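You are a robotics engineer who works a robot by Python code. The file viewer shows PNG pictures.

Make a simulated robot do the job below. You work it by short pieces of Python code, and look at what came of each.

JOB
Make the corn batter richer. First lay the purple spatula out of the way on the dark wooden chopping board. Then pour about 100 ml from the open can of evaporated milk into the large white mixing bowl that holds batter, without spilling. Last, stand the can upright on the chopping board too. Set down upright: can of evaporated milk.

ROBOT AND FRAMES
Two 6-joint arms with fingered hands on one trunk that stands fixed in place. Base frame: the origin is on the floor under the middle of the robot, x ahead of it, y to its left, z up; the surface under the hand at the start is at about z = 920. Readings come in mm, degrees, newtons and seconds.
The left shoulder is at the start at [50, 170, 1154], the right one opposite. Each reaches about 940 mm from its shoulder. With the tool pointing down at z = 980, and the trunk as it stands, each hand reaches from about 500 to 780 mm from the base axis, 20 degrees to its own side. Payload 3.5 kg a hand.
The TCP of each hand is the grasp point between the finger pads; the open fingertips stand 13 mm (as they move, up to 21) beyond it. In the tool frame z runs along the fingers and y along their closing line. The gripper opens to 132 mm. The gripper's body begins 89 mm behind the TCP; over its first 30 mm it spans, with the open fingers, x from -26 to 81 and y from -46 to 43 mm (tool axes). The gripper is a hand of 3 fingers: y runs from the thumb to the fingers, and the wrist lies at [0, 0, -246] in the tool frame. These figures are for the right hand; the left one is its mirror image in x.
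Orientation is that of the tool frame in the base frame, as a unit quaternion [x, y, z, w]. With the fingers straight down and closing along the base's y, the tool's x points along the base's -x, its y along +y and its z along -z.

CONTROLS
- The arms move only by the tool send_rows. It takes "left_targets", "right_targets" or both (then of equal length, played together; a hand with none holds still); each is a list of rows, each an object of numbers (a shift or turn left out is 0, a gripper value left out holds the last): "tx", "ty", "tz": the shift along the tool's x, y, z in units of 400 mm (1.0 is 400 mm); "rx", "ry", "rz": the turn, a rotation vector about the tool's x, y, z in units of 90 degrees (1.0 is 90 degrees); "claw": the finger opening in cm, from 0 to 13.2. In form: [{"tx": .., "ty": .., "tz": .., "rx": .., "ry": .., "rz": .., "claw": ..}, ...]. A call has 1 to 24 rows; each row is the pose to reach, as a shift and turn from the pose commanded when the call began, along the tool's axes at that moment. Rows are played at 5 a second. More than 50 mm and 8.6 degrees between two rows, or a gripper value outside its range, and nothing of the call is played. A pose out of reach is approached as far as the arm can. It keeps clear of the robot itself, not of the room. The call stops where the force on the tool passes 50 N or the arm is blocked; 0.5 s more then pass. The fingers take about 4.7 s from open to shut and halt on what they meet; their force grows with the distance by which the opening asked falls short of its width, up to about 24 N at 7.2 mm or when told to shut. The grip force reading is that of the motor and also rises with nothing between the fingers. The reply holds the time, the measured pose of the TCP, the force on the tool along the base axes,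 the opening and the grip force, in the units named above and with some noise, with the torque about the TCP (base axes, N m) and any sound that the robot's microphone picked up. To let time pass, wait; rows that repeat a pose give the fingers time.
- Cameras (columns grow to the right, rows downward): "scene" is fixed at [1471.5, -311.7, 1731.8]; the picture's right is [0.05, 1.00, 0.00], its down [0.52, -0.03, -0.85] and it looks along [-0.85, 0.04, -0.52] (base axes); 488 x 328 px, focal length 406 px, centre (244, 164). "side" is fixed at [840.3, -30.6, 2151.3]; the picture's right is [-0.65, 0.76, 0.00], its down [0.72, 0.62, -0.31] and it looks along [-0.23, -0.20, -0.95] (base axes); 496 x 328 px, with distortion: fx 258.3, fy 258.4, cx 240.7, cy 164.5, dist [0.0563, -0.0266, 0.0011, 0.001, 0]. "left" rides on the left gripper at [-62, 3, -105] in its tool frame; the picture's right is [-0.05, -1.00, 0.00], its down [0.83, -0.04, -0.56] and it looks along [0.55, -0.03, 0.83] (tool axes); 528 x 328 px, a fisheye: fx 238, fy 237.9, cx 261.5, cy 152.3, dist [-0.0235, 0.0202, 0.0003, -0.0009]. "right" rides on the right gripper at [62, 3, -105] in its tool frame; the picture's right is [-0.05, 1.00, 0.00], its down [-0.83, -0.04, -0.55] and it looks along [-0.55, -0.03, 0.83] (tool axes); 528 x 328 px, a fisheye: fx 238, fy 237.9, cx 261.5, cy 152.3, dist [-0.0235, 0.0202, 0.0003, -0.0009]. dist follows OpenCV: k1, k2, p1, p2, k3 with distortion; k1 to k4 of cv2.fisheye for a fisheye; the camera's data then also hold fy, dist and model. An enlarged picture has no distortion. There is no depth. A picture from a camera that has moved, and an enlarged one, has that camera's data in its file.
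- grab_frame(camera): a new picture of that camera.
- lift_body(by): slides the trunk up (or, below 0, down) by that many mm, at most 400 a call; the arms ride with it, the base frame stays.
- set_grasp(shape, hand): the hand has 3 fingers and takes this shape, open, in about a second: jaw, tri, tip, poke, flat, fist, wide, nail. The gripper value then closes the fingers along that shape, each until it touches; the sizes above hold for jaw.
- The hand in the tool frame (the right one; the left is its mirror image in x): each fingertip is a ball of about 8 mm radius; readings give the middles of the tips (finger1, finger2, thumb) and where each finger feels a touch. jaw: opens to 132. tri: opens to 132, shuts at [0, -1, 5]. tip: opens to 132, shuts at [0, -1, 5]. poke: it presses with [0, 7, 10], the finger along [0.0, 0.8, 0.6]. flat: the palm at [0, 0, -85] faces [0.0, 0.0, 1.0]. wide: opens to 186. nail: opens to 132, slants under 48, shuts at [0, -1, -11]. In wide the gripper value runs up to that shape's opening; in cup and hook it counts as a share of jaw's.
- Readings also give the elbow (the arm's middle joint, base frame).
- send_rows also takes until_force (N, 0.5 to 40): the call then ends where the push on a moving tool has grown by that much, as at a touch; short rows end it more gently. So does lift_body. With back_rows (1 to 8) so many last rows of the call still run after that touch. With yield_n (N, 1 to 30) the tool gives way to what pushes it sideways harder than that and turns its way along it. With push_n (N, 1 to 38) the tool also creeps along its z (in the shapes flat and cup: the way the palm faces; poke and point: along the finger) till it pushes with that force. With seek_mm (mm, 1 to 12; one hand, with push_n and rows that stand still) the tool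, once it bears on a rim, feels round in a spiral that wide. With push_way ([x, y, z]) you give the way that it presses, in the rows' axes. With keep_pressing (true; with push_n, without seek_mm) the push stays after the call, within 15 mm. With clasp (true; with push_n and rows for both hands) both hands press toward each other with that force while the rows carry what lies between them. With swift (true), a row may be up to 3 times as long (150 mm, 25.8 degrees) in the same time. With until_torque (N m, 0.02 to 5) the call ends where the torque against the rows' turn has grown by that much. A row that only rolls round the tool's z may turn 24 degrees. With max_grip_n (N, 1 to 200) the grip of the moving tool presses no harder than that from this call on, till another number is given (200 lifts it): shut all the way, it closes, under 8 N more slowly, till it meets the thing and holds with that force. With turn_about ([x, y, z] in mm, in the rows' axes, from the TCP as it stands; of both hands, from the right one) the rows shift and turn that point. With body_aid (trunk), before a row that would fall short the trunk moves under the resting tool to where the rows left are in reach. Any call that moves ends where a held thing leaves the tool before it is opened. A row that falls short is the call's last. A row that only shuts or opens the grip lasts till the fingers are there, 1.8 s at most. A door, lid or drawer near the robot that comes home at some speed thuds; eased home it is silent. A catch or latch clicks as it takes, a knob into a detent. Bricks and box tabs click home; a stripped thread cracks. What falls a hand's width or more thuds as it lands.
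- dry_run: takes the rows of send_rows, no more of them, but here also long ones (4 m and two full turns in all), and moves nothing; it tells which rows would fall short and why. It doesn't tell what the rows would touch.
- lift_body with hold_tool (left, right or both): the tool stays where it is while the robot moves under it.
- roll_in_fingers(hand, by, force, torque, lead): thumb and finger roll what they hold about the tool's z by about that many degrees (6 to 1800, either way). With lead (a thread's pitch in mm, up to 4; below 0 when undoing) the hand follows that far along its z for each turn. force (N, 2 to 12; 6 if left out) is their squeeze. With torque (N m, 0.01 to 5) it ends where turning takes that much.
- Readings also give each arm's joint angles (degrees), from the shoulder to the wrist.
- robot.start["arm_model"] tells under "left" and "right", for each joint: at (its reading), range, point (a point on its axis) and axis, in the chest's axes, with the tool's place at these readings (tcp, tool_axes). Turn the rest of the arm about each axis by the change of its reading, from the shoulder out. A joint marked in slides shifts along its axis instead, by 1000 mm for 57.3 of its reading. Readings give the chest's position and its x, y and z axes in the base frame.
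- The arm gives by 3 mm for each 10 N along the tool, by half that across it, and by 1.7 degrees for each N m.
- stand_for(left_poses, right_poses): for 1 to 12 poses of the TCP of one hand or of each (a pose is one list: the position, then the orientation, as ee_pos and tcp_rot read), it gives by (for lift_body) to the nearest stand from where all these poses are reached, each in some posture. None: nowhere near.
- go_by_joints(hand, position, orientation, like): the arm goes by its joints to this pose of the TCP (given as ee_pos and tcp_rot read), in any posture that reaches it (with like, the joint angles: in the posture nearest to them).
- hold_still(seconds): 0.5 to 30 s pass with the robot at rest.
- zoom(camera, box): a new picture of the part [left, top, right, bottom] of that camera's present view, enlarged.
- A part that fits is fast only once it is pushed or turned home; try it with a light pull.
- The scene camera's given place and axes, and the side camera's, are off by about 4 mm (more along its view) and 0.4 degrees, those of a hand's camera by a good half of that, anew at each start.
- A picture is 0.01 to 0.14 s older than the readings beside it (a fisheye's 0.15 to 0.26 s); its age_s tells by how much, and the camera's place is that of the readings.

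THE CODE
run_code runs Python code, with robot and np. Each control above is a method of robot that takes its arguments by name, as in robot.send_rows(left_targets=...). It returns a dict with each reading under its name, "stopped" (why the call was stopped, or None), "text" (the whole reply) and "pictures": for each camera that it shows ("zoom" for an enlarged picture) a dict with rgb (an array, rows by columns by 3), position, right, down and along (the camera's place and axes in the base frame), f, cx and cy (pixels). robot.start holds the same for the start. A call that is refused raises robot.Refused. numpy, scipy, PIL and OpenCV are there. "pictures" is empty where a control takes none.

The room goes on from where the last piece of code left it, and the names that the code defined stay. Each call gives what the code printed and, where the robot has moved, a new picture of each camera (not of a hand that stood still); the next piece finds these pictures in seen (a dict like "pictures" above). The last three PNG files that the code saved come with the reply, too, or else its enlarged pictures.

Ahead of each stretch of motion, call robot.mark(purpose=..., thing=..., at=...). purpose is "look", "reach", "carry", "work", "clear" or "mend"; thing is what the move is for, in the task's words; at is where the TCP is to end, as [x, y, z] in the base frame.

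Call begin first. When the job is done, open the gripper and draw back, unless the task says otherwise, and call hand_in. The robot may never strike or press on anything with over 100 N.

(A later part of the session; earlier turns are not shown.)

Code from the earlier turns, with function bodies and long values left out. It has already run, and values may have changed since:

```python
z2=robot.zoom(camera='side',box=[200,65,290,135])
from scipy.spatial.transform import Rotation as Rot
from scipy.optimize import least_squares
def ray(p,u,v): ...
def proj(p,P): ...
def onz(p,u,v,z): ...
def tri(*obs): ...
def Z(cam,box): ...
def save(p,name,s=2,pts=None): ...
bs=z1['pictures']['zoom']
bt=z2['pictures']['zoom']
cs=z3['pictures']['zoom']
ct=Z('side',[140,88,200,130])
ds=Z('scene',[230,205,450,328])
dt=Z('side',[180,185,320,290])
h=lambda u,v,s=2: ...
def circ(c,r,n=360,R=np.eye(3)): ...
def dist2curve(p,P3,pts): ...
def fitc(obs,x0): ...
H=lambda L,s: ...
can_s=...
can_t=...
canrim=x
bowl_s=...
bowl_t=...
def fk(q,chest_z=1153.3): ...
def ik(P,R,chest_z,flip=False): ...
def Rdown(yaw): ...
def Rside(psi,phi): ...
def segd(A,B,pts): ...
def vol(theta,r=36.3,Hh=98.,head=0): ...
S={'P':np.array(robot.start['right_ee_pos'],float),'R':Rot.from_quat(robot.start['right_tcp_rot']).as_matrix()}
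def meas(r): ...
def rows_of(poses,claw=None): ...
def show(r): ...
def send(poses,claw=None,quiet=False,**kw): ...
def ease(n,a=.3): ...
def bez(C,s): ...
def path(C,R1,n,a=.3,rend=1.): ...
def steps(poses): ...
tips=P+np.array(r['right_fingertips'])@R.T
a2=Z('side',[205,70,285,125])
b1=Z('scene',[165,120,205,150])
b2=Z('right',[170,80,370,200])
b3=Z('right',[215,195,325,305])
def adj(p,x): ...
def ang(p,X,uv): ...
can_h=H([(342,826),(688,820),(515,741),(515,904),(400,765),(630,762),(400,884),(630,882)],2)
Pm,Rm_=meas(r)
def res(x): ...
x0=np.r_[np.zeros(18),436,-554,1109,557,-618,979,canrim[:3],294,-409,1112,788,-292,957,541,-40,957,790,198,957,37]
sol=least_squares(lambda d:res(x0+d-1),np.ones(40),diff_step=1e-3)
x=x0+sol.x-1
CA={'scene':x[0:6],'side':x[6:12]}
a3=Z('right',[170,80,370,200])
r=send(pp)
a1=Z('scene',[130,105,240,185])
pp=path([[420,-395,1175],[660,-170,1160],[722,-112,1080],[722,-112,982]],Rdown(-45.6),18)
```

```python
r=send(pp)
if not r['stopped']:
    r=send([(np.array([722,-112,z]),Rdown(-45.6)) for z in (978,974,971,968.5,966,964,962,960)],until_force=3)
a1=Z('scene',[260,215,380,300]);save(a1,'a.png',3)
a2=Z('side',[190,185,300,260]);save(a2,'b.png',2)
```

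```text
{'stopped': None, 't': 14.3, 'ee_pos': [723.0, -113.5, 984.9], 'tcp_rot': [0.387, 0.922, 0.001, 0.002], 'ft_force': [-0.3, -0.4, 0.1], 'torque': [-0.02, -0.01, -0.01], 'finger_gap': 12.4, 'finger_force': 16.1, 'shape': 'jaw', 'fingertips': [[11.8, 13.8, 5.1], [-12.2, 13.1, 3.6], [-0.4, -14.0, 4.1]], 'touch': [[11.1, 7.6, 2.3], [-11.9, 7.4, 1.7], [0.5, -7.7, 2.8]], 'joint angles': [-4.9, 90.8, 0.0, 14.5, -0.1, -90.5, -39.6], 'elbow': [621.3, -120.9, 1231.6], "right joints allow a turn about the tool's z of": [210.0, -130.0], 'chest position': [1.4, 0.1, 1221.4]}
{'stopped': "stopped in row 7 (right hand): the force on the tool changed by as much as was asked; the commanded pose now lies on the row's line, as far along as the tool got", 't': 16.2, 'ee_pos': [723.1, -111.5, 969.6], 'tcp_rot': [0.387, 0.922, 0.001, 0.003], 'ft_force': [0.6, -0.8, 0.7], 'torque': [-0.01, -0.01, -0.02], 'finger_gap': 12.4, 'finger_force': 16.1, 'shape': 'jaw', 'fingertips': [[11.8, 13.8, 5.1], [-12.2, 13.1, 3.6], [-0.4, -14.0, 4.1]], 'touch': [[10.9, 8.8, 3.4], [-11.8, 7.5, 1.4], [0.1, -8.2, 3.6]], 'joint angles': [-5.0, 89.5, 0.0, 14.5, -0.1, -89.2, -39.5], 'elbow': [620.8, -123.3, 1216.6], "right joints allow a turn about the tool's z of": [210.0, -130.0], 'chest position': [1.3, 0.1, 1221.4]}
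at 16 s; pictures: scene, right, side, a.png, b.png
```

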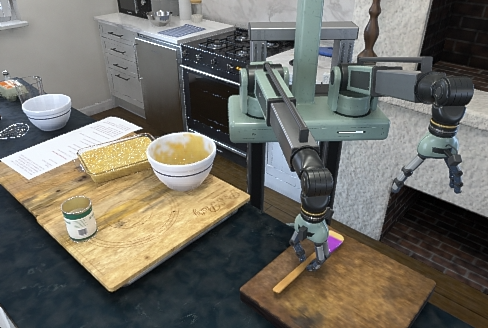

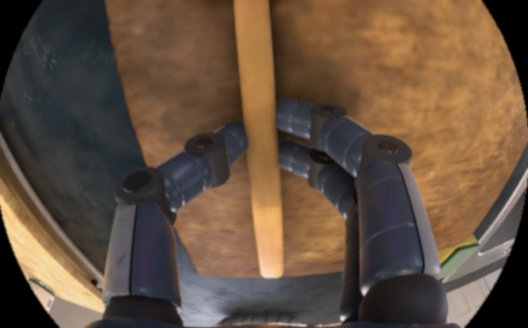

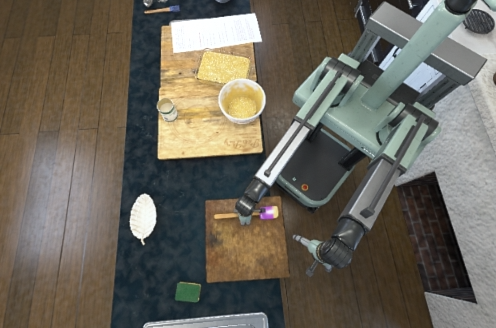

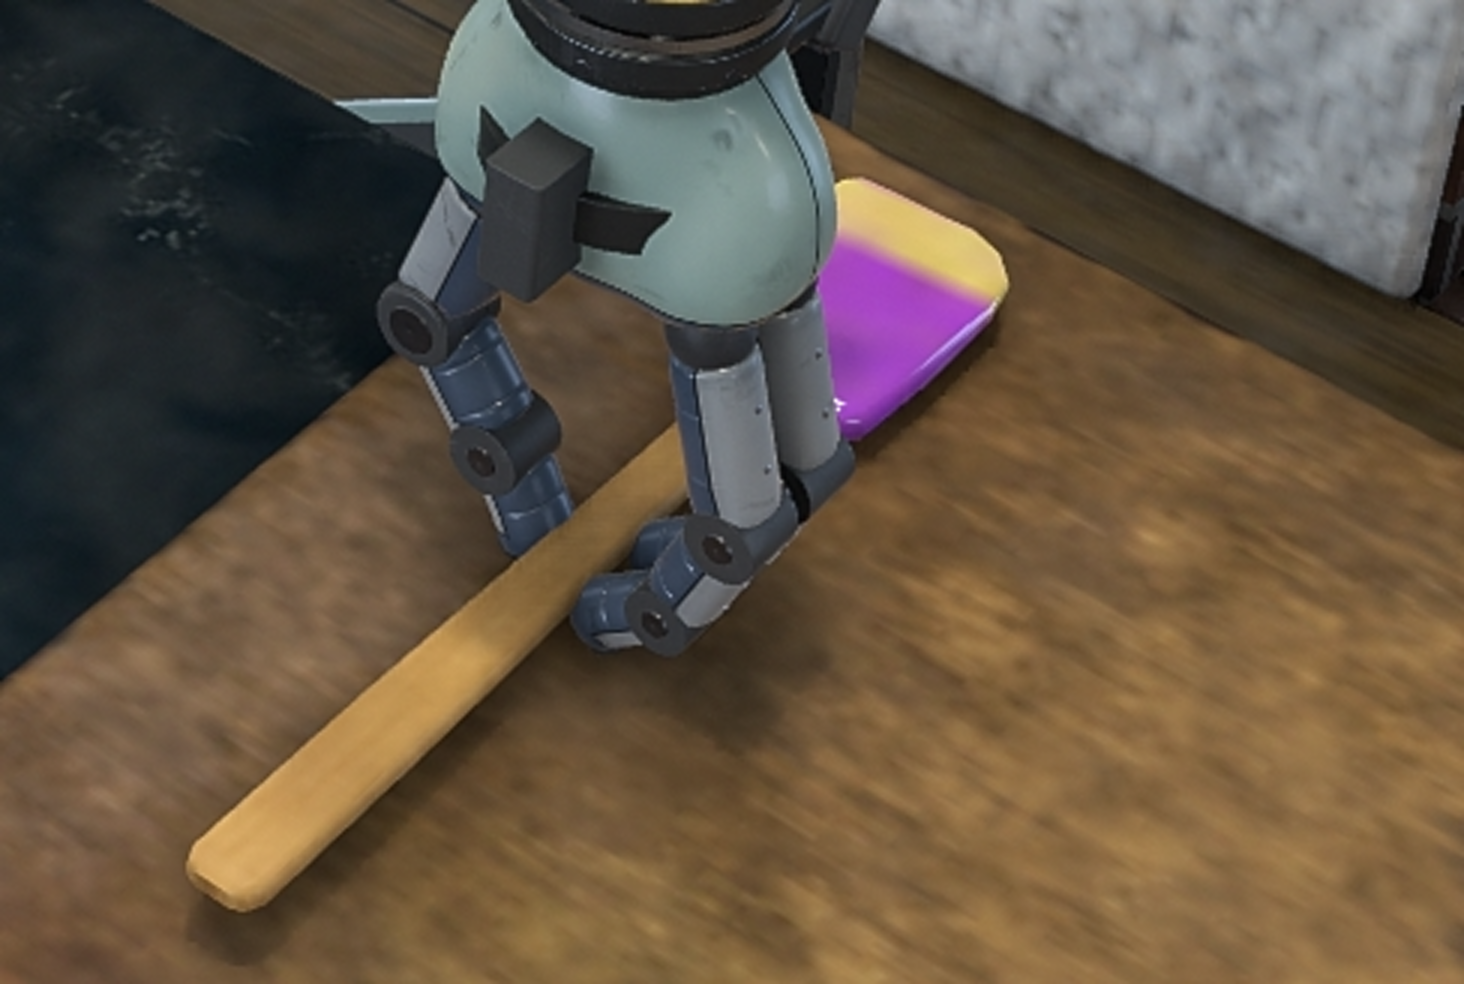

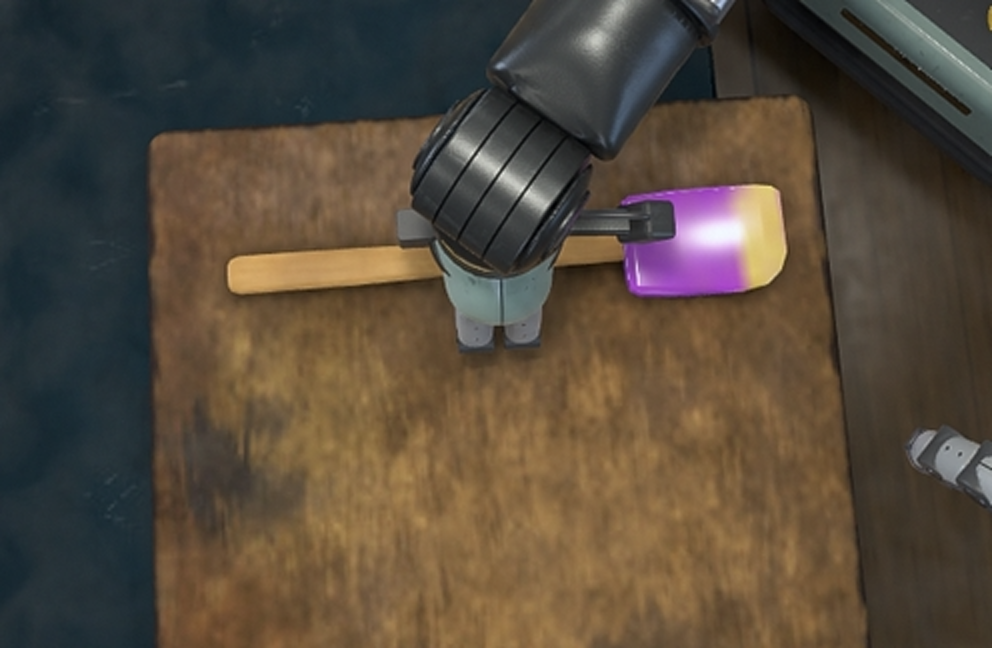

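```python
S['P']=np.array([722,-112,969.6]);S['R']=Rdown(-45.6)
robot.mark(purpose='clear',thing='purple spatula',at=[722,-112,1005])
r=send([(np.array([722,-112,z]),Rdown(-45.6)) for z in (970,970.5,972,977,990,1005)],[2.0,2.6,3.2,3.8,4.4,5.0])
print('dish',[onz(adj(robot.start['pictures']['side'],CA['side']),u,v,1025) for u,v in((196,79),(205,48),(253,57),(248,84))])
BC=np.array([337.6,-458.2,1100.]);rimpts=circ(BC,108,120)
# batter outline
bat_t=H([(437,680),(445,625),(470,570),(905,575),(935,640),(940,700),(925,770),(455,770)],3)
bat_h=H([(112,80),(125,170),(165,270),(235,355),(330,422),(420,448),(560,437),(660,390),(770,265),(808,120)],2)
print('batter',fitc([(adj(z2['pictures']['zoom'],CA['side']),H([(501,610),(510,560),(540,510),(850,490),(885,545),(901,610),(890,680),(512,675)],3)),(adj(b2,x[12:18]),bat_h)],[338,-458,1010,70]))
CZ=1221.4
CAN=np.array([590,-717,977.])
def pourpose(psi,phi,beta,th,lip,zg=53):
    R0_=Rside(psi,phi);dv=np.array([np.cos(np.radians(psi+beta)),np.sin(np.radians(psi+beta)),0])
    Q=Rot.from_rotvec(np.cross([0,0,1.],dv)*np.radians(th)).as_matrix()
    P=np.array(lip)-Q@(dv*37+[0,0,101-zg]);return P,Q@R0_,Q
handsph=[([sx*12,45,4],9) for sx in(1,-1)]+[([0,-46,4],10),([0,-55,-15],13),([0,-60,-42],14)]+[([sx*12,62,-12],13) for sx in(1,-1)]+[([sx*12,66,-38],14) for sx in(1,-1)]+[([0,25,-100],28),([0,-25,-100],28),([70,3,-112],22),([-40,0,-115],20),([0,0,-160],36),([0,0,-200],38),([0,0,-246],52)]
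bowlpts=np.concatenate([circ([BC[0],BC[1],z],rr,120) for z,rr in((1100,103),(1101,107),(1098,110),(1085,101),(1070,98),(1055,93),(1040,86),(1025,77))])
def clear(P,R,Q=None,zg=53):
    hc=min(np.linalg.norm(bowlpts-(P+R@np.array(c)),axis=1).min()-rr for c,rr in handsph)
    q,W=ik(P,R,CZ);ac=segd(np.array([50,-170,CZ]),W,bowlpts)-55
    cc=None
    if Q is not None:
        cp=np.concatenate([circ([0,0,z-zg],37.5,36) for z in np.linspace(0,101,8)])@Q.T+P
        cc=round(np.linalg.norm(cp[:,None]-bowlpts[None],axis=2).min())
    return q.round(0),'hand',round(hc),'arm',round(ac),'can',cc
for psi in (-45,-30,-15,0,15):
    print(psi,clear(CAN+[0,0,53],Rside(psi,40)))
for psi,beta in ((15,60),(30,60),(30,45),(45,45),(30,90),(15,90)):
    dv=np.array([np.cos(np.radians(psi+beta)),np.sin(np.radians(psi+beta)),0])
    for th,zl in((0,1230),(25,1200),(45,1150),(62,1125)):
        P,R,Q=pourpose(psi,40,beta,th,np.r_[BC[:2],zl]+dv*10)
        print(psi,beta,th,P.round(),clear(P,R,Q))
a1=Z('scene',[260,215,380,300]);save(a1,'a.png',2)
```

```text
{'stopped': None, 't': 18.5, 'ee_pos': [723.5, -110.3, 1005.9], 'tcp_rot': [0.387, 0.922, 0.001, 0.002], 'ft_force': [0.0, -0.1, 0.9], 'torque': [0.0, 0.01, 0.02], 'finger_gap': 50.2, 'finger_force': 0.0, 'shape': 'jaw', 'fingertips': [[11.6, 33.6, 4.5], [-11.8, 32.6, 5.6], [0.3, -34.0, 4.4]], 'joint angles': [-5.0, 92.5, 0.0, 14.6, 0.0, -92.2, -39.4], 'elbow': [619.6, -122.7, 1249.2], "right joints allow a turn about the tool's z of": [210.0, -130.0], 'chest position': [1.3, 0.1, 1221.4]}
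dish [array([ 370.19, -740.24, 1025.  ]), array([ 200.55, -836.6 , 1025.  ]), array([  77.21, -607.79, 1025.  ]), array([ 218.75, -521.33, 1025.  ])]
batter (array([ 338.93, -457.23, 1004.77,   72.09]), np.float64(0.9883223193690308))
-45 (array([ 45.,  87.,   0.,   9.,   1., -37.,  89.]), 'hand', 57, 'arm', 36, 'can', None)
-30 (array([ 50.,  87.,   0.,  10.,  24., -41.,  58.]), 'hand', 66, 'arm', 37, 'can', None)
-15 (array([ 54.,  87.,   0.,  11.,  39., -51.,  36.]), 'hand', 91, 'arm', 39, 'can', None)
0 (array([ 57.,  87.,   0.,  13.,  46., -63.,  20.]), 'hand', 129, 'arm', 42, 'can', None)
15 (array([ 59.,  87.,   0.,  16.,  49., -76.,   8.]), 'hand', 169, 'arm', 44, 'can', None)
15 60 0 [ 331. -484. 1182.] (array([  75.,  107.,    0.,   -1.,   51., -101.,   14.]), 'hand', 68, 'arm', 178, 'can', 48)
15 60 25 [ 326. -501. 1172.] (array([ 70., 112.,   0.,  -4.,  36., -89.,   3.]), 'hand', 71, 'arm', 187, 'can', 34)
15 60 45 [ 325. -507. 1142.] (array([ 63., 109.,   0.,  -7.,  23., -72.,  -5.]), 'hand', 43, 'arm', 167, 'can', 9)
15 60 62 [ 325. -506. 1135.] (array([ 55., 106.,   0.,  -9.,   9., -56.,  -5.]), 'hand', 33, 'arm', 147, 'can', 5)
30 60 0 [ 338. -485. 1182.] (array([  73.,  105.,    0.,    1.,   52., -110.,    4.]), 'hand', 68, 'arm', 166, 'can', 48)
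30 60 25 [ 338. -502. 1172.] (array([ 70., 110.,   0.,  -1.,  41., -96., -11.]), 'hand', 71, 'arm', 179, 'can', 34)
30 60 45 [ 338. -508. 1142.] (array([ 67., 107.,   0.,  -5.,  33., -79., -22.]), 'hand', 43, 'arm', 164, 'can', 9)
30 60 62 [ 338. -508. 1135.] (array([ 63., 105.,   0.,  -8.,  28., -62., -30.]), 'hand', 33, 'arm', 147, 'can', 5)
30 45 0 [ 331. -484. 1182.] (array([  74.,  106.,    0.,    1.,   53., -110.,    3.]), 'hand', 69, 'arm', 168, 'can', 48)
30 45 25 [ 326. -501. 1172.] (array([  69.,  112.,    0.,   -1.,   35., -100.,   -7.]), 'hand', 69, 'arm', 185, 'can', 34)
30 45 45 [ 325. -507. 1142.] (array([ 62., 111.,   0.,  -4.,  20., -85., -13.]), 'hand', 45, 'arm', 175, 'can', 9)
30 45 62 [ 325. -506. 1135.] (array([ 54., 110.,   0.,  -7.,   6., -72., -12.]), 'hand', 33, 'arm', 166, 'can', 5)
45 45 0 [ 338. -485. 1182.] (array([  71.,  104.,    0.,    4.,   52., -119.,   -6.]), 'hand', 69, 'arm', 156, 'can', 48)
45 45 25 [ 338. -502. 1172.] (array([  68.,  110.,    0.,    1.,   37., -106.,  -19.]), 'hand', 69, 'arm', 176, 'can', 34)
45 45 45 [ 338. -508. 1142.] (array([ 64., 110.,   0.,  -2.,  27., -90., -28.]), 'hand', 45, 'arm', 170, 'can', 9)
45 45 62 [ 338. -508. 1135.] (array([ 59., 109.,   0.,  -6.,  18., -75., -32.]), 'hand', 33, 'arm', 163, 'can', 5)
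30 90 0 [ 351. -482. 1182.] (array([  71.,  105.,    0.,    1.,   52., -108.,    5.]), 'hand', 68, 'arm', 163, 'can', 48)
30 90 25 [ 360. -496. 1172.] (array([ 73., 104.,   0.,  -2.,  54., -93., -16.]), 'hand', 72, 'arm', 159, 'can', 34)
30 90 45 [ 363. -502. 1142.] (array([ 74.,  95.,   0.,  -4.,  61., -78., -40.]), 'hand', 46, 'arm', 123, 'can', 9)
30 90 62 [ 362. -501. 1135.] (array([ 75.,  88.,   0.,  -6.,  72., -69., -63.]), 'hand', 22, 'arm', 94, 'can', 5)
15 90 0 [ 345. -484. 1182.] (array([ 73., 107.,   0.,  -1.,  51., -99.,  15.]), 'hand', 68, 'arm', 173, 'can', 48)
15 90 25 [ 349. -501. 1172.] (array([ 72., 106.,   0.,  -4.,  49., -82.,  -5.]), 'hand', 72, 'arm', 167, 'can', 34)
15 90 45 [ 351. -507. 1142.] (array([ 72.,  96.,   0.,  -7.,  56., -64., -30.]), 'hand', 46, 'arm', 123, 'can', 9)
15 90 62 [ 350. -506. 1135.] (array([ 72.,  87.,   0.,  -9.,  70., -51., -57.]), 'hand', 22, 'arm', 94, 'can', 5)
at 18 s; pictures: scene, right, side, a.png
```

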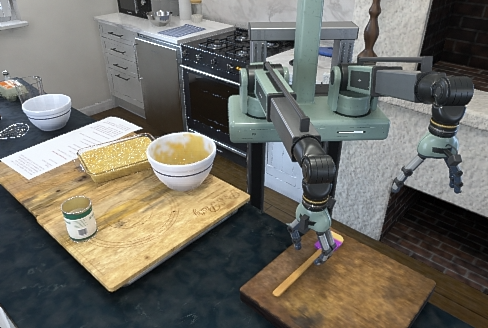

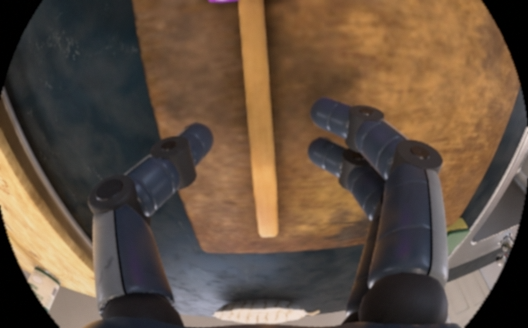

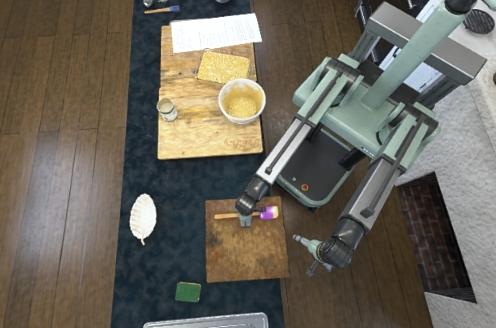

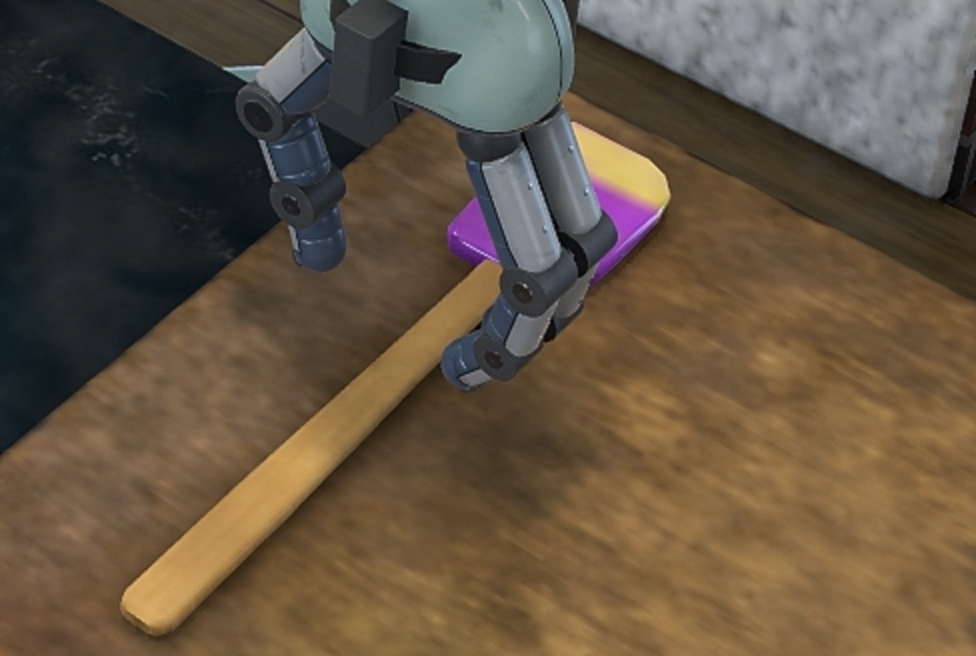

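```python
prof=((0,1232),(15,1222),(30,1195),(45,1152),(55,1138),(68,1128))
out=[]
for camup in (1,-1):
 for phi in (35,40):
  for psi in range(-180,100,10):
   for beta in range(-100,101,10):
    dv=np.array([np.cos(np.radians(psi+beta)),np.sin(np.radians(psi+beta)),0]);qs=[]
    for th,zl in prof:
        P,R,Q=pourpose(psi,phi,beta,th,np.r_[BC[:2],zl]+dv*22)
        R=R@np.diag([camup,camup,1]);qs.append(ik(P,R,CZ)[0])
    qs=np.array(qs)
    m=min(qs[:,3].min()*4,115-abs(qs[:,5]).max(),172-abs(qs[:,6]).max(),164-abs(qs[:,4]).max(),107-qs[:,0].max(),60-abs(np.diff(qs[:,6])).max())
    if m>4: out.append((camup,phi,psi,beta,round(m)))
for c in (1,-1):
  for phi in (35,40):
    print(c,phi)
    for psi in range(-180,100,10):
        L=[(o[3],o[4]) for o in out if o[:3]==(c,phi,psi)]
        if L: print('  ',psi,L)
```

```text
1 35
1 40
-1 35
-1 40
at 18 s; pictures: none, as the robot has not moved
```

```python
def tab(camup,phi,psi,beta,flip=False,off=22,CZ=CZ):
    dv=np.array([np.cos(np.radians(psi+beta)),np.sin(np.radians(psi+beta)),0]);qs=[]
    for th,zl in prof:
        P,R,Q=pourpose(psi,phi,beta,th,np.r_[BC[:2],zl]+dv*off)
        R=R@np.diag([camup,camup,1]);qs.append(ik(P,R,CZ,flip)[0])
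    return np.array(qs)
for phi in (20,30,40):
  res_=[]
  for psi in range(-170,90,5):
   for beta in range(-130,131,10):
    qs=tab(1,phi,psi,beta)
    res_.append((round(min(qs[:,3].min()*4,115-abs(qs[:,5]).max())),round(min(qs[3:,3].min()*4,115-abs(qs[3:,5]).max())),psi,beta))
  print(phi,sorted(res_)[::-1][:10]);print('   ',sorted(res_,key=lambda a:-a[1])[:14])
print(tab(1,30,35,-60).round());print(tab(1,30,45,0).round());print(tab(1,30,45,90).round())
```

```text
20 [(3, 5, 35, 110), (3, 5, -125, -110), (3, 3, 35, 120), (3, 3, -125, -120), (1, 1, 35, 100), (1, 1, -125, -100), (0, 6, 40, 100), (0, 6, -130, -100), (0, 5, 40, 110), (0, 5, -130, -110)]
    [(-7, 6, -140, -90), (-4, 6, -135, -100), (0, 6, -130, -100), (0, 6, 40, 100), (-4, 6, 45, 100), (-7, 6, 50, 90), (-11, 5, -145, -80), (0, 5, -130, -110), (3, 5, -125, -110), (3, 5, 35, 110), (0, 5, 40, 110), (-11, 5, 55, 80), (-4, 4, 45, 90), (-14, 3, -150, -70)]
30 [(1, 4, 40, 120), (1, 4, -130, -120), (1, 3, 40, 130), (1, 3, -130, -130), (0, 2, 35, 130), (0, 2, 35, 0), (0, 2, -125, 0), (0, 2, -125, -130), (0, 1, 40, 110), (0, 1, 30, 0)]
    [(-9, 6, -145, -100), (-9, 6, 55, 100), (-12, 5, -150, -90), (-6, 5, -140, -110), (-6, 5, -140, -100), (-3, 5, -135, -110), (-3, 5, 45, 110), (-6, 5, 50, 100), (-6, 5, 50, 110), (-12, 5, 60, 90), (-15, 4, -155, -80), (-3, 4, -135, -120), (1, 4, -130, -120), (1, 4, 40, 120)]
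40 [(0, 1, 35, 0), (0, 1, -125, 0), (0, 0, 40, 130), (0, 0, -130, -130), (-1, -1, 30, 0), (-1, -1, -120, 0), (-2, 4, 45, 130), (-2, 4, -135, -130), (-2, 2, 40, 0), (-2, 2, -130, 0)]
    [(-8, 6, -145, -110), (-8, 6, 55, 110), (-16, 5, -160, -90), (-13, 5, -155, -100), (-11, 5, -150, -110), (-5, 5, -140, -120), (-5, 5, 50, 120), (-11, 5, 60, 110), (-13, 5, 65, 100), (-16, 5, 70, 90), (-11, 4, -150, -100), (-8, 4, -145, -120), (-2, 4, -135, -130), (-2, 4, 45, 130)]
[[  76.  102.    0.    0.   62. -114.   -0.]
 [  74.  104.    0.    1.   56. -120.   12.]
 [  71.  104.    0.    3.   49. -126.   21.]
 [  67.  100.    0.    4.   43. -130.   28.]
 [  65.   99.    0.    5.   41. -134.   35.]
 [  63.   97.    0.    7.   40. -140.   45.]]
[[  74.  100.    0.    3.   61. -120.   -6.]
 [  71.  107.    0.    3.   47. -120.   -6.]
 [  66.  110.    0.    3.   32. -118.   -8.]
 [  59.  111.    0.    2.   16. -114.   -8.]
 [  53.  112.    0.    1.    5. -112.   -6.]
 [  45.  112.    0.    1.   -9. -112.   -4.]]
[[  72.  100.    0.    3.   61. -118.   -4.]
 [  73.  100.    0.    2.   63. -112.  -17.]
 [  74.   97.    0.    1.   65. -105.  -33.]
 [  76.   91.    0.   -0.   69.  -98.  -51.]
 [  77.   88.    0.   -1.   73.  -96.  -62.]
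 [  78.   85.    0.   -1.   79.  -94.  -76.]]
at 18 s; pictures: none, as the robot has not moved
```

```python
PHI=40
def rollpose(psi,th,zl,off,axis_t,rimc_t):
    # axis_t, rimc_t: can axis and rim centre in the tool frame
    from scipy.optimize import brentq
    Rf=lambda rho:Rside(psi,PHI)@Rot.from_euler('z',-rho,degrees=True).as_matrix()
    rho=brentq(lambda q:np.degrees(np.arccos(np.clip((Rf(q)@axis_t)[2],-1,1)))-th,3,130)
    R=Rf(rho);a=R@axis_t;dv=np.r_[a[:2],0]/np.linalg.norm(a[:2]);low=dv*a[2]-np.array([0,0,1])*np.linalg.norm(a[:2])
    P=np.r_[BC[:2],zl]+dv*off-low*37-R@rimc_t
    return P,R,rho,np.degrees(np.arctan2(dv[1],dv[0]))
ax_t=Rside(0,PHI).T@[0,0,1.];rc_t=ax_t*48+[0,0,2.5]
for psi in (25,30,35):
  for th,zl,off in ((5,1232,-8),(15,1220,0),(30,1190,10),(45,1153,18),(55,1140,20),(62,1132,20),(68,1127,20)):
    P,R,rho,az=rollpose(psi,th,zl,off,ax_t,rc_t)
    print(psi,th,round(rho),round(az),P.round(),clear(P,R,R@Rside(0,PHI).T))
PSI=-15;RG=Rside(PSI,PHI);PG=CAN+[0,0,53]-RG[:,2]*2.5;PRE=PG-RG[:,2]*85
s=ease(24,.2);Ps=bez([S['P'],[715,-150,1150],[620,-480,1240],[470,-670,1170],PRE],s)
pp=[(P,Rside(134.4+(PSI-134.4)*u,90+(PHI-90)*u)) for P,u in zip(Ps,s)]
canpts=np.concatenate([circ([*CAN[:2],z],37.5,36) for z in np.linspace(977,1078,8)])
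for P,R in pp: print(P.round(),clear(P,R),round(min(np.linalg.norm(canpts-(P+R@np.array(c)),axis=1).min()-10 for c in ([12,74,5],[-12,74,5],[0,-75,4]))))
print(steps(pp),robot.dry_run(right_targets=rows_of(pp,12))['text'])
```

```text
25 5 7 117 [ 358. -503. 1189.] (array([  72.,  106.,    0.,    2.,   52., -105.,    2.]), 'hand', 72, 'arm', 166, 'can', 41)
25 15 20 121 [ 361. -500. 1185.] (array([  71.,  106.,    0.,    2.,   52., -105.,  -11.]), 'hand', 76, 'arm', 163, 'can', 42)
25 30 39 128 [ 364. -495. 1169.] (array([  70.,  104.,    0.,    1.,   51., -103.,  -32.]), 'hand', 72, 'arm', 154, 'can', 31)
25 45 60 135 [ 366. -489. 1147.] (array([  70.,  101.,    0.,    1.,   51., -101.,  -55.]), 'hand', 46, 'arm', 141, 'can', 18)
25 55 74 141 [ 367. -485. 1144.] (array([  70.,  101.,    0.,    0.,   51., -100.,  -69.]), 'hand', 39, 'arm', 139, 'can', 17)
25 62 84 145 [ 369. -482. 1144.] (array([  69.,  101.,    0.,    0.,   51., -100.,  -79.]), 'hand', 36, 'arm', 138, 'can', 17)
25 68 94 149 [ 369. -478. 1145.] (array([  69.,  101.,    0.,    0.,   51., -100.,  -88.]), 'hand', 35, 'arm', 139, 'can', 18)
30 5 7 122 [ 362. -501. 1189.] (array([  71.,  106.,    0.,    3.,   52., -108.,   -1.]), 'hand', 72, 'arm', 162, 'can', 41)
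30 15 20 126 [ 364. -498. 1185.] (array([  70.,  105.,    0.,    3.,   52., -107.,  -14.]), 'hand', 76, 'arm', 159, 'can', 42)
30 30 39 133 [ 367. -493. 1169.] (array([  70.,  103.,    0.,    2.,   52., -106.,  -35.]), 'hand', 72, 'arm', 150, 'can', 31)
30 45 60 140 [ 368. -486. 1147.] (array([  69.,  101.,    0.,    2.,   51., -104.,  -58.]), 'hand', 46, 'arm', 138, 'can', 18)
30 55 74 146 [ 370. -482. 1144.] (array([  69.,  100.,    0.,    1.,   51., -104.,  -72.]), 'hand', 39, 'arm', 136, 'can', 17)
30 62 84 150 [ 370. -479. 1144.] (array([  69.,  100.,    0.,    1.,   51., -103.,  -82.]), 'hand', 36, 'arm', 135, 'can', 17)
30 68 94 154 [ 371. -476. 1145.] (array([  68.,  101.,    0.,    1.,   51., -103.,  -91.]), 'hand', 35, 'arm', 136, 'can', 18)
35 5 7 127 [ 366. -498. 1189.] (array([  70.,  105.,    0.,    4.,   52., -111.,   -4.]), 'hand', 72, 'arm', 158, 'can', 41)
35 15 20 131 [ 368. -495. 1185.] (array([  69.,  105.,    0.,    3.,   52., -110.,  -17.]), 'hand', 76, 'arm', 156, 'can', 42)
35 30 39 138 [ 370. -490. 1169.] (array([  69.,  103.,    0.,    3.,   52., -109.,  -38.]), 'hand', 72, 'arm', 147, 'can', 31)
35 45 60 145 [ 371. -483. 1147.] (array([  68.,  100.,    0.,    2.,   51., -107.,  -60.]), 'hand', 46, 'arm', 135, 'can', 18)
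35 55 74 151 [ 371. -479. 1144.] (array([  68.,  100.,    0.,    2.,   51., -107.,  -75.]), 'hand', 39, 'arm', 133, 'can', 17)
35 62 84 155 [ 372. -476. 1144.] (array([  68.,  100.,    0.,    2.,   51., -106.,  -85.]), 'hand', 36, 'arm', 132, 'can', 17)
35 68 94 159 [ 372. -473. 1145.] (array([  68.,  100.,    0.,    2.,   51., -106.,  -94.]), 'hand', 35, 'arm', 133, 'can', 18)
[ 722. -112. 1006.] (array([ -5.,  93.,   0.,  15.,   0., -93., -39.]), 'hand', 337, 'arm', 188, 'can', None) 510
[ 721. -115. 1014.] (array([ -4.,  93.,   0.,  15.,   1., -94., -38.]), 'hand', 333, 'arm', 188, 'can', None) 509
[ 719. -123. 1033.] (array([ -3.,  95.,   0.,  15.,   2., -96., -35.]), 'hand', 325, 'arm', 188, 'can', None) 504
[ 715. -141. 1057.] (array([ -1.,  97.,   0.,  15.,   4., -99., -30.]), 'hand', 309, 'arm', 186, 'can', None) 493
[ 707. -167. 1082.] (array([   2.,   99.,    0.,   15.,    6., -102.,  -25.]), 'hand', 288, 'arm', 182, 'can', None) 475
[ 698. -197. 1103.] (array([   6.,  101.,    0.,   15.,    9., -104.,  -20.]), 'hand', 266, 'arm', 176, 'can', None) 454
[ 687. -228. 1121.] (array([  10.,  102.,    0.,   14.,   12., -105.,  -15.]), 'hand', 245, 'arm', 170, 'can', None) 434
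[ 676. -260. 1135.] (array([  14.,  103.,    0.,   14.,   15., -106.,  -11.]), 'hand', 224, 'arm', 164, 'can', None) 413
[ 664. -293. 1148.] (array([  18.,  104.,    0.,   14.,   18., -107.,   -6.]), 'hand', 205, 'arm', 159, 'can', None) 387
[ 651. -327. 1158.] (array([  22.,  105.,    0.,   13.,   21., -107.,   -2.]), 'hand', 186, 'arm', 155, 'can', None) 344
[ 637. -361. 1165.] (array([  27.,  105.,    0.,   13.,   23., -106.,    2.]), 'hand', 168, 'arm', 151, 'can', None) 301
[ 624. -395. 1171.] (array([  31.,  106.,    0.,   12.,   26., -105.,    6.]), 'hand', 152, 'arm', 148, 'can', None) 258
[ 609. -429. 1175.] (array([  36.,  106.,    0.,   12.,   28., -103.,   10.]), 'hand', 138, 'arm', 146, 'can', None) 216
[ 595. -464. 1177.] (array([  40.,  106.,    0.,   11.,   31., -101.,   13.]), 'hand', 127, 'arm', 144, 'can', None) 176
[ 580. -498. 1177.] (array([ 44., 105.,   0.,  11.,  33., -98.,  17.]), 'hand', 118, 'arm', 141, 'can', None) 139
[ 565. -532. 1174.] (array([ 48., 105.,   0.,  10.,  34., -94.,  20.]), 'hand', 110, 'arm', 138, 'can', None) 106
[ 551. -566. 1169.] (array([ 51., 104.,   0.,  10.,  36., -90.,  22.]), 'hand', 105, 'arm', 135, 'can', None) 81
[ 537. -600. 1161.] (array([ 55., 102.,   0.,   9.,  37., -85.,  25.]), 'hand', 103, 'arm', 130, 'can', None) 65
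[ 524. -633. 1148.] (array([ 57., 101.,   0.,   9.,  38., -80.,  28.]), 'hand', 102, 'arm', 122, 'can', None) 55
[ 516. -664. 1131.] (array([ 59.,  98.,   0.,   9.,  39., -73.,  30.]), 'hand', 103, 'arm', 111, 'can', None) 52
[ 515. -686. 1110.] (array([ 60.,  95.,   0.,   8.,  39., -66.,  32.]), 'hand', 106, 'arm', 97, 'can', None) 52
[ 521. -696. 1094.] (array([ 59.,  93.,   0.,   8.,  39., -61.,  34.]), 'hand', 102, 'arm', 85, 'can', None) 49
[ 525. -699. 1087.] (array([ 59.,  92.,   0.,   8.,  39., -58.,  36.]), 'hand', 100, 'arm', 80, 'can', None) 47
[ 525. -700. 1086.] (array([ 59.,  92.,   0.,   8.,  38., -58.,  36.]), 'hand', 100, 'arm', 79, 'can', None) 47
(np.float64(37.4), np.float64(8.2)) every row is in reach
right fingertips at the last pose, as now bent (base frame): [[528.0, -734.0, 1092.0], [513.0, -730.0, 1073.0], [537.0, -667.0, 1083.0]]
at 18 s; pictures: scene, side
```

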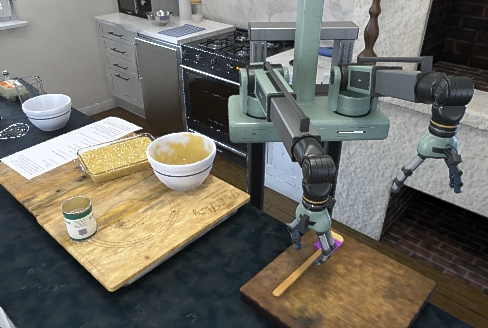

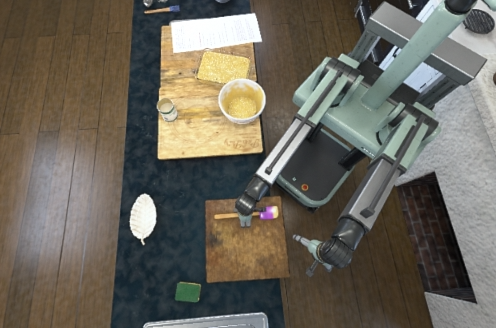

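```python
robot.mark(purpose='reach',thing='can of evaporated milk',at=PG.tolist())
r=send(pp,12.0)
P,R=meas(r);tips=P+np.array(r['right_fingertips'])@R.T
hp=robot.grab_frame(camera='right');print(hp.keys());hp=hp['pictures']['right']
ov=np.concatenate([circ([590,-717,1077.2],36.8,60),circ([590,-717,1039],36,60),circ([590,-717,978],36.8,60),tips])
save(hp,'a.png',2,ov)
uv=proj(hp,ov[:180]);lo=uv.min(0)-15;hi=uv.max(0)+15;print(lo,hi)
c1=Z('right',[int(max(0,lo[0])),int(max(0,lo[1])),int(hi[0]),int(hi[1])]);save(c1,'b.png',2,ov)
c2=Z('scene',[35,150,135,250]);save(adj(c2,CA['scene']),'c.png',3,ov)
```

```text
{'stopped': None, 't': 23.6, 'ee_pos': [524.0, -699.0, 1087.3], 'tcp_rot': [0.898, -0.118, 0.419, 0.055], 'ft_force': [-0.2, 0.6, -0.3], 'torque': [0.04, -0.03, 0.0], 'finger_gap': 120.6, 'finger_force': 0.1, 'shape': 'jaw', 'fingertips': [[11.9, 68.4, 5.0], [-12.6, 68.5, 4.5], [-0.1, -68.8, 5.1]], 'joint angles': [58.7, 92.5, 0.0, 8.1, 38.5, -58.2, 35.7], 'elbow': [290.9, -565.9, 1240.6], "right joints allow a turn about the tool's z of": [130.0, -200.0], 'chest position': [-0.6, -0.8, 1222.1]}
dict_keys(['stopped', 'text', 'taken', 'pictures'])
[190.88   2.32] [328.95 162.87]
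at 24 s; pictures: scene, right, side, a.png, b.png, c.png
```

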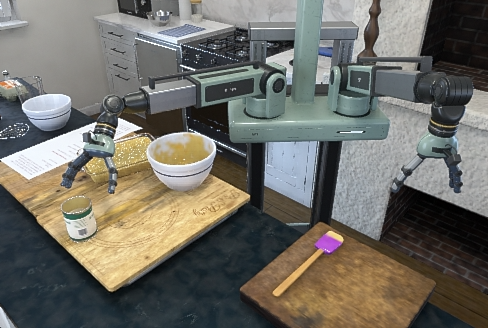

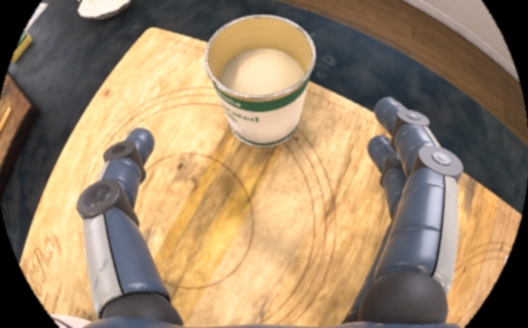

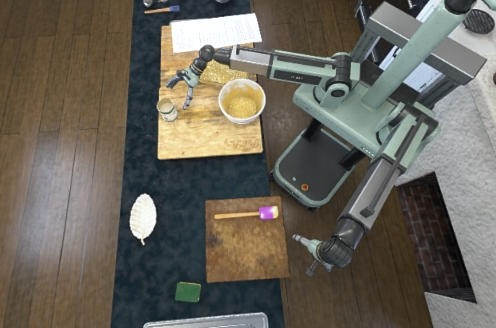

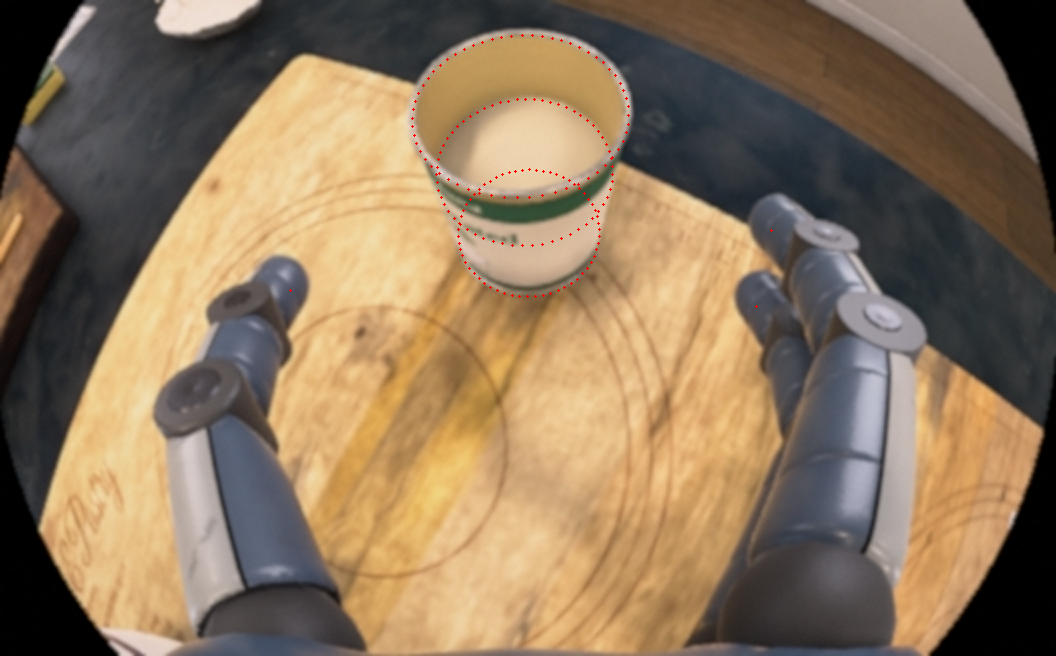

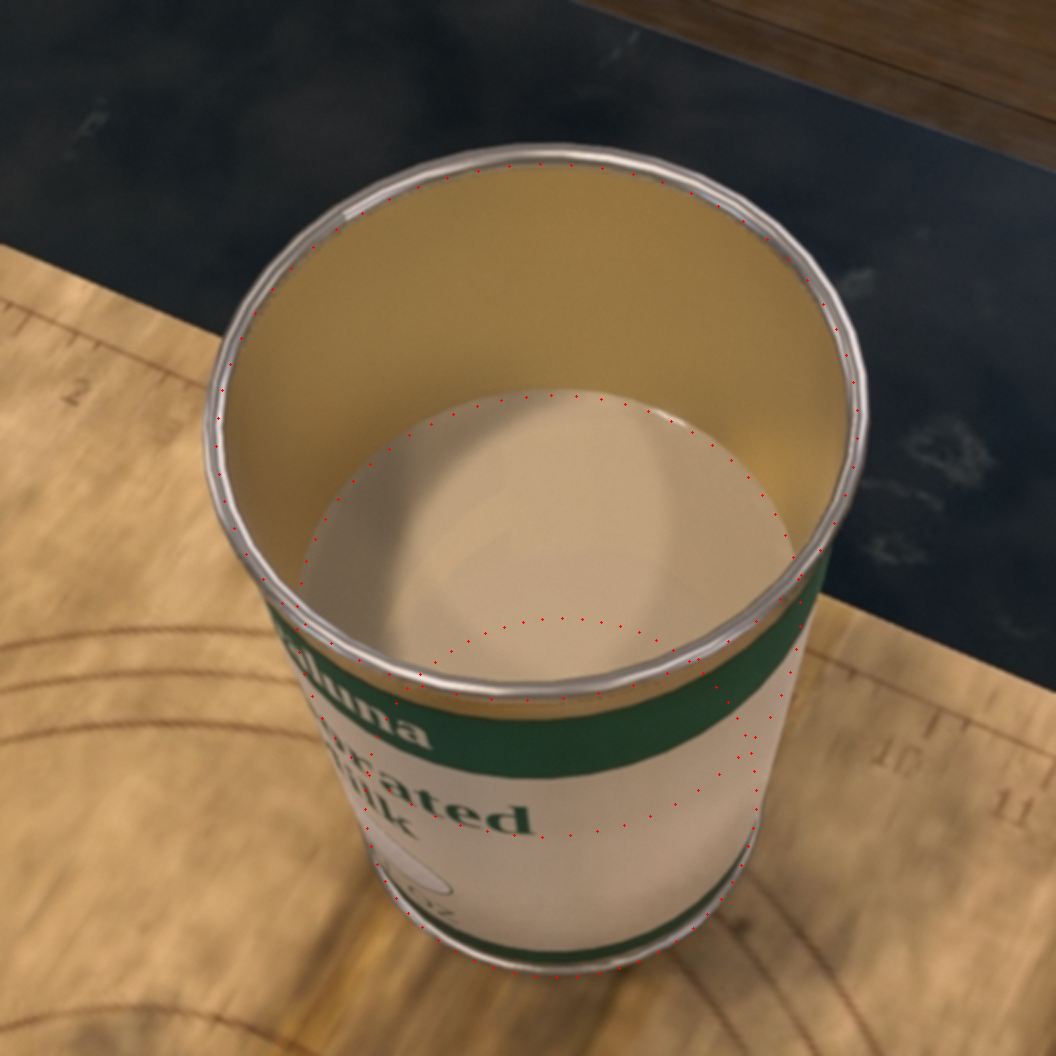

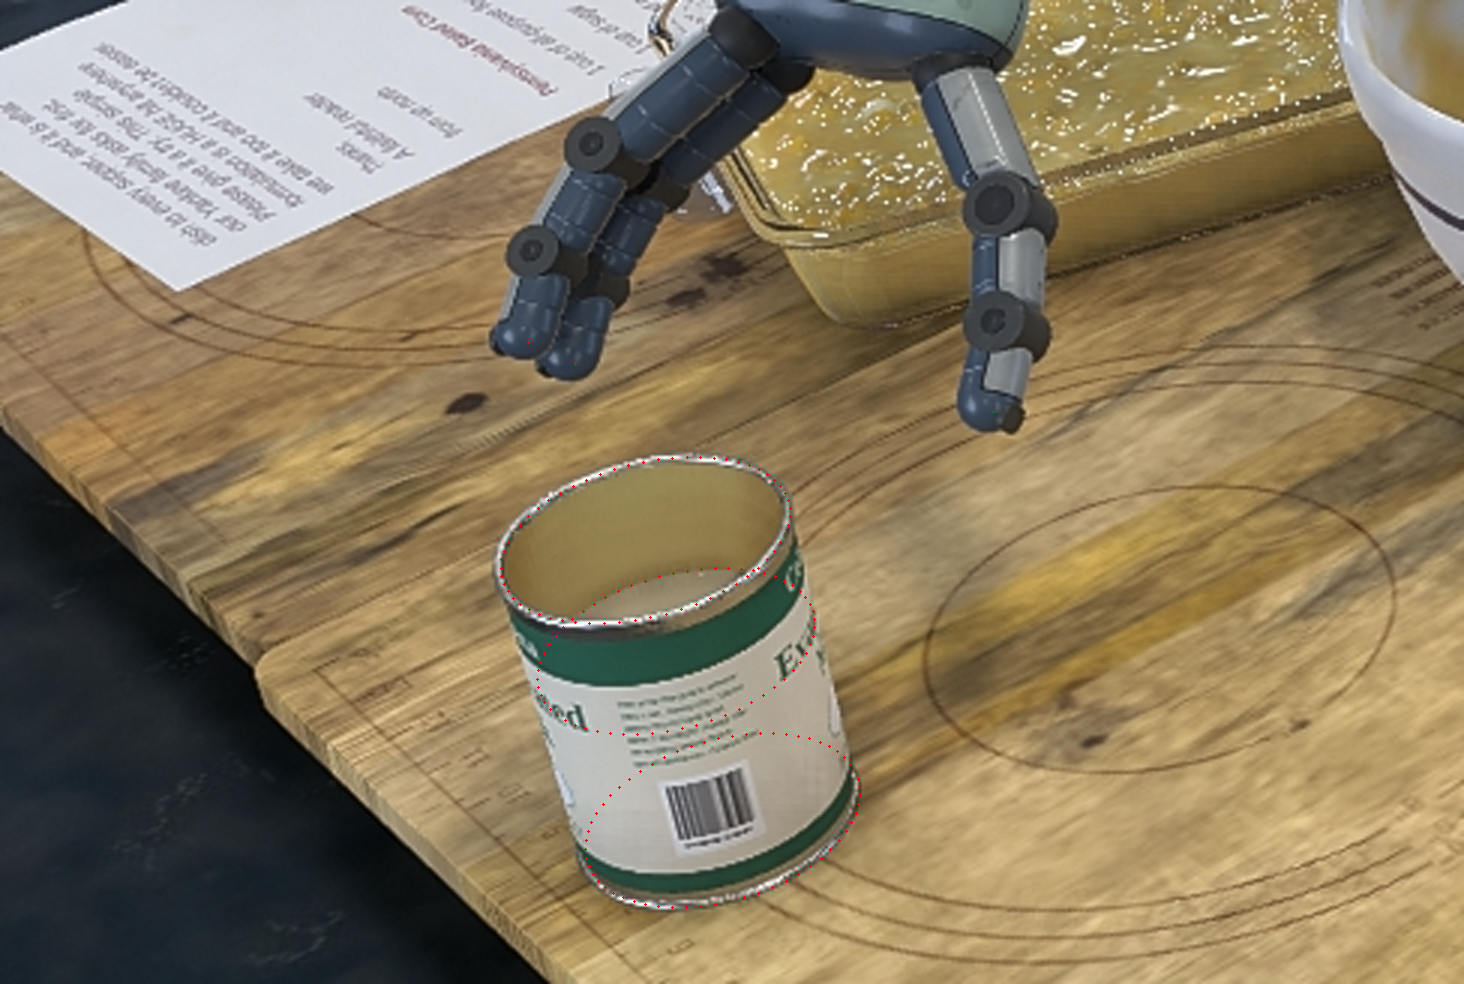

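```python
rim1=H([(214,430),(240,325),(345,212),(450,165),(550,152),(660,170),(760,225),(835,315),(858,405),(838,515),(770,610),(660,672),(530,690),(400,672),(290,605),(228,515)],2)
milk1=H([(302,575),(322,520),(370,460),(440,414),(500,394),(560,388),(620,397),(700,432),(760,488),(793,550)],2)
foot1=H([(380,870),(430,930),(490,960),(555,969),(630,958),(700,922),(750,855)],2)
def f(x):
    return np.concatenate([dist2curve(c1,circ(x[:3],37,720),rim1),dist2curve(c1,circ([x[0],x[1],x[3]],37,720),foot1),dist2curve(c1,circ([x[0],x[1],x[4]],x[5],720),milk1)])
so=least_squares(f,[590,-717,1077,978,1039,36],diff_step=1e-4);print(so.x,np.sqrt(np.mean(so.fun**2)),'headspace',so.x[2]-so.x[4],'height',so.x[2]-so.x[3])
PG=np.array([591,-717.2,1030])-RG[:,2]*2.0
robot.mark(purpose='reach',thing='can of evaporated milk',at=PG.tolist())
pp=path([PG],RG,8,a=.5)
r=send(pp+[pp[-1]],[12,12,12,11.5,11,10.4,9.8,9.4,0],max_grip_n=20)
c3=Z('right',[130,0,390,260]);save(c3,'b.png',2)
c2=Z('scene',[35,165,135,250]);save(c2,'c.png',2)
```

```text
[ 590.37 -717.21 1078.09  980.62 1040.17   35.65] 0.9389417800540913 headspace 37.91699978741599 height 97.46852674255263
{'stopped': None, 't': 27.7, 'ee_pos': [589.5, -717.0, 1031.8], 'tcp_rot': [0.898, -0.119, 0.419, 0.056], 'ft_force': [-0.4, -1.1, 0.4], 'torque': [-0.02, 0.0, -0.03], 'finger_gap': 65.9, 'finger_force': 19.9, 'shape': 'jaw', 'fingertips': [[12.0, 38.4, 5.0], [-11.9, 39.6, 5.6], [0.2, -44.3, 4.2]], 'touch': [[11.3, 33.1, 4.0], [-11.2, 35.1, 5.7], [-1.8, -38.7, 2.7]], 'joint angles': [54.3, 87.1, 0.0, 11.0, 38.3, -51.2, 35.9], 'elbow': [349.4, -583.9, 1195.9], "right joints allow a turn about the tool's z of": [130.0, -200.0], 'chest position': [-0.4, -0.9, 1222.1]}
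at 28 s; pictures: scene, right, side, b.png, c.png
```

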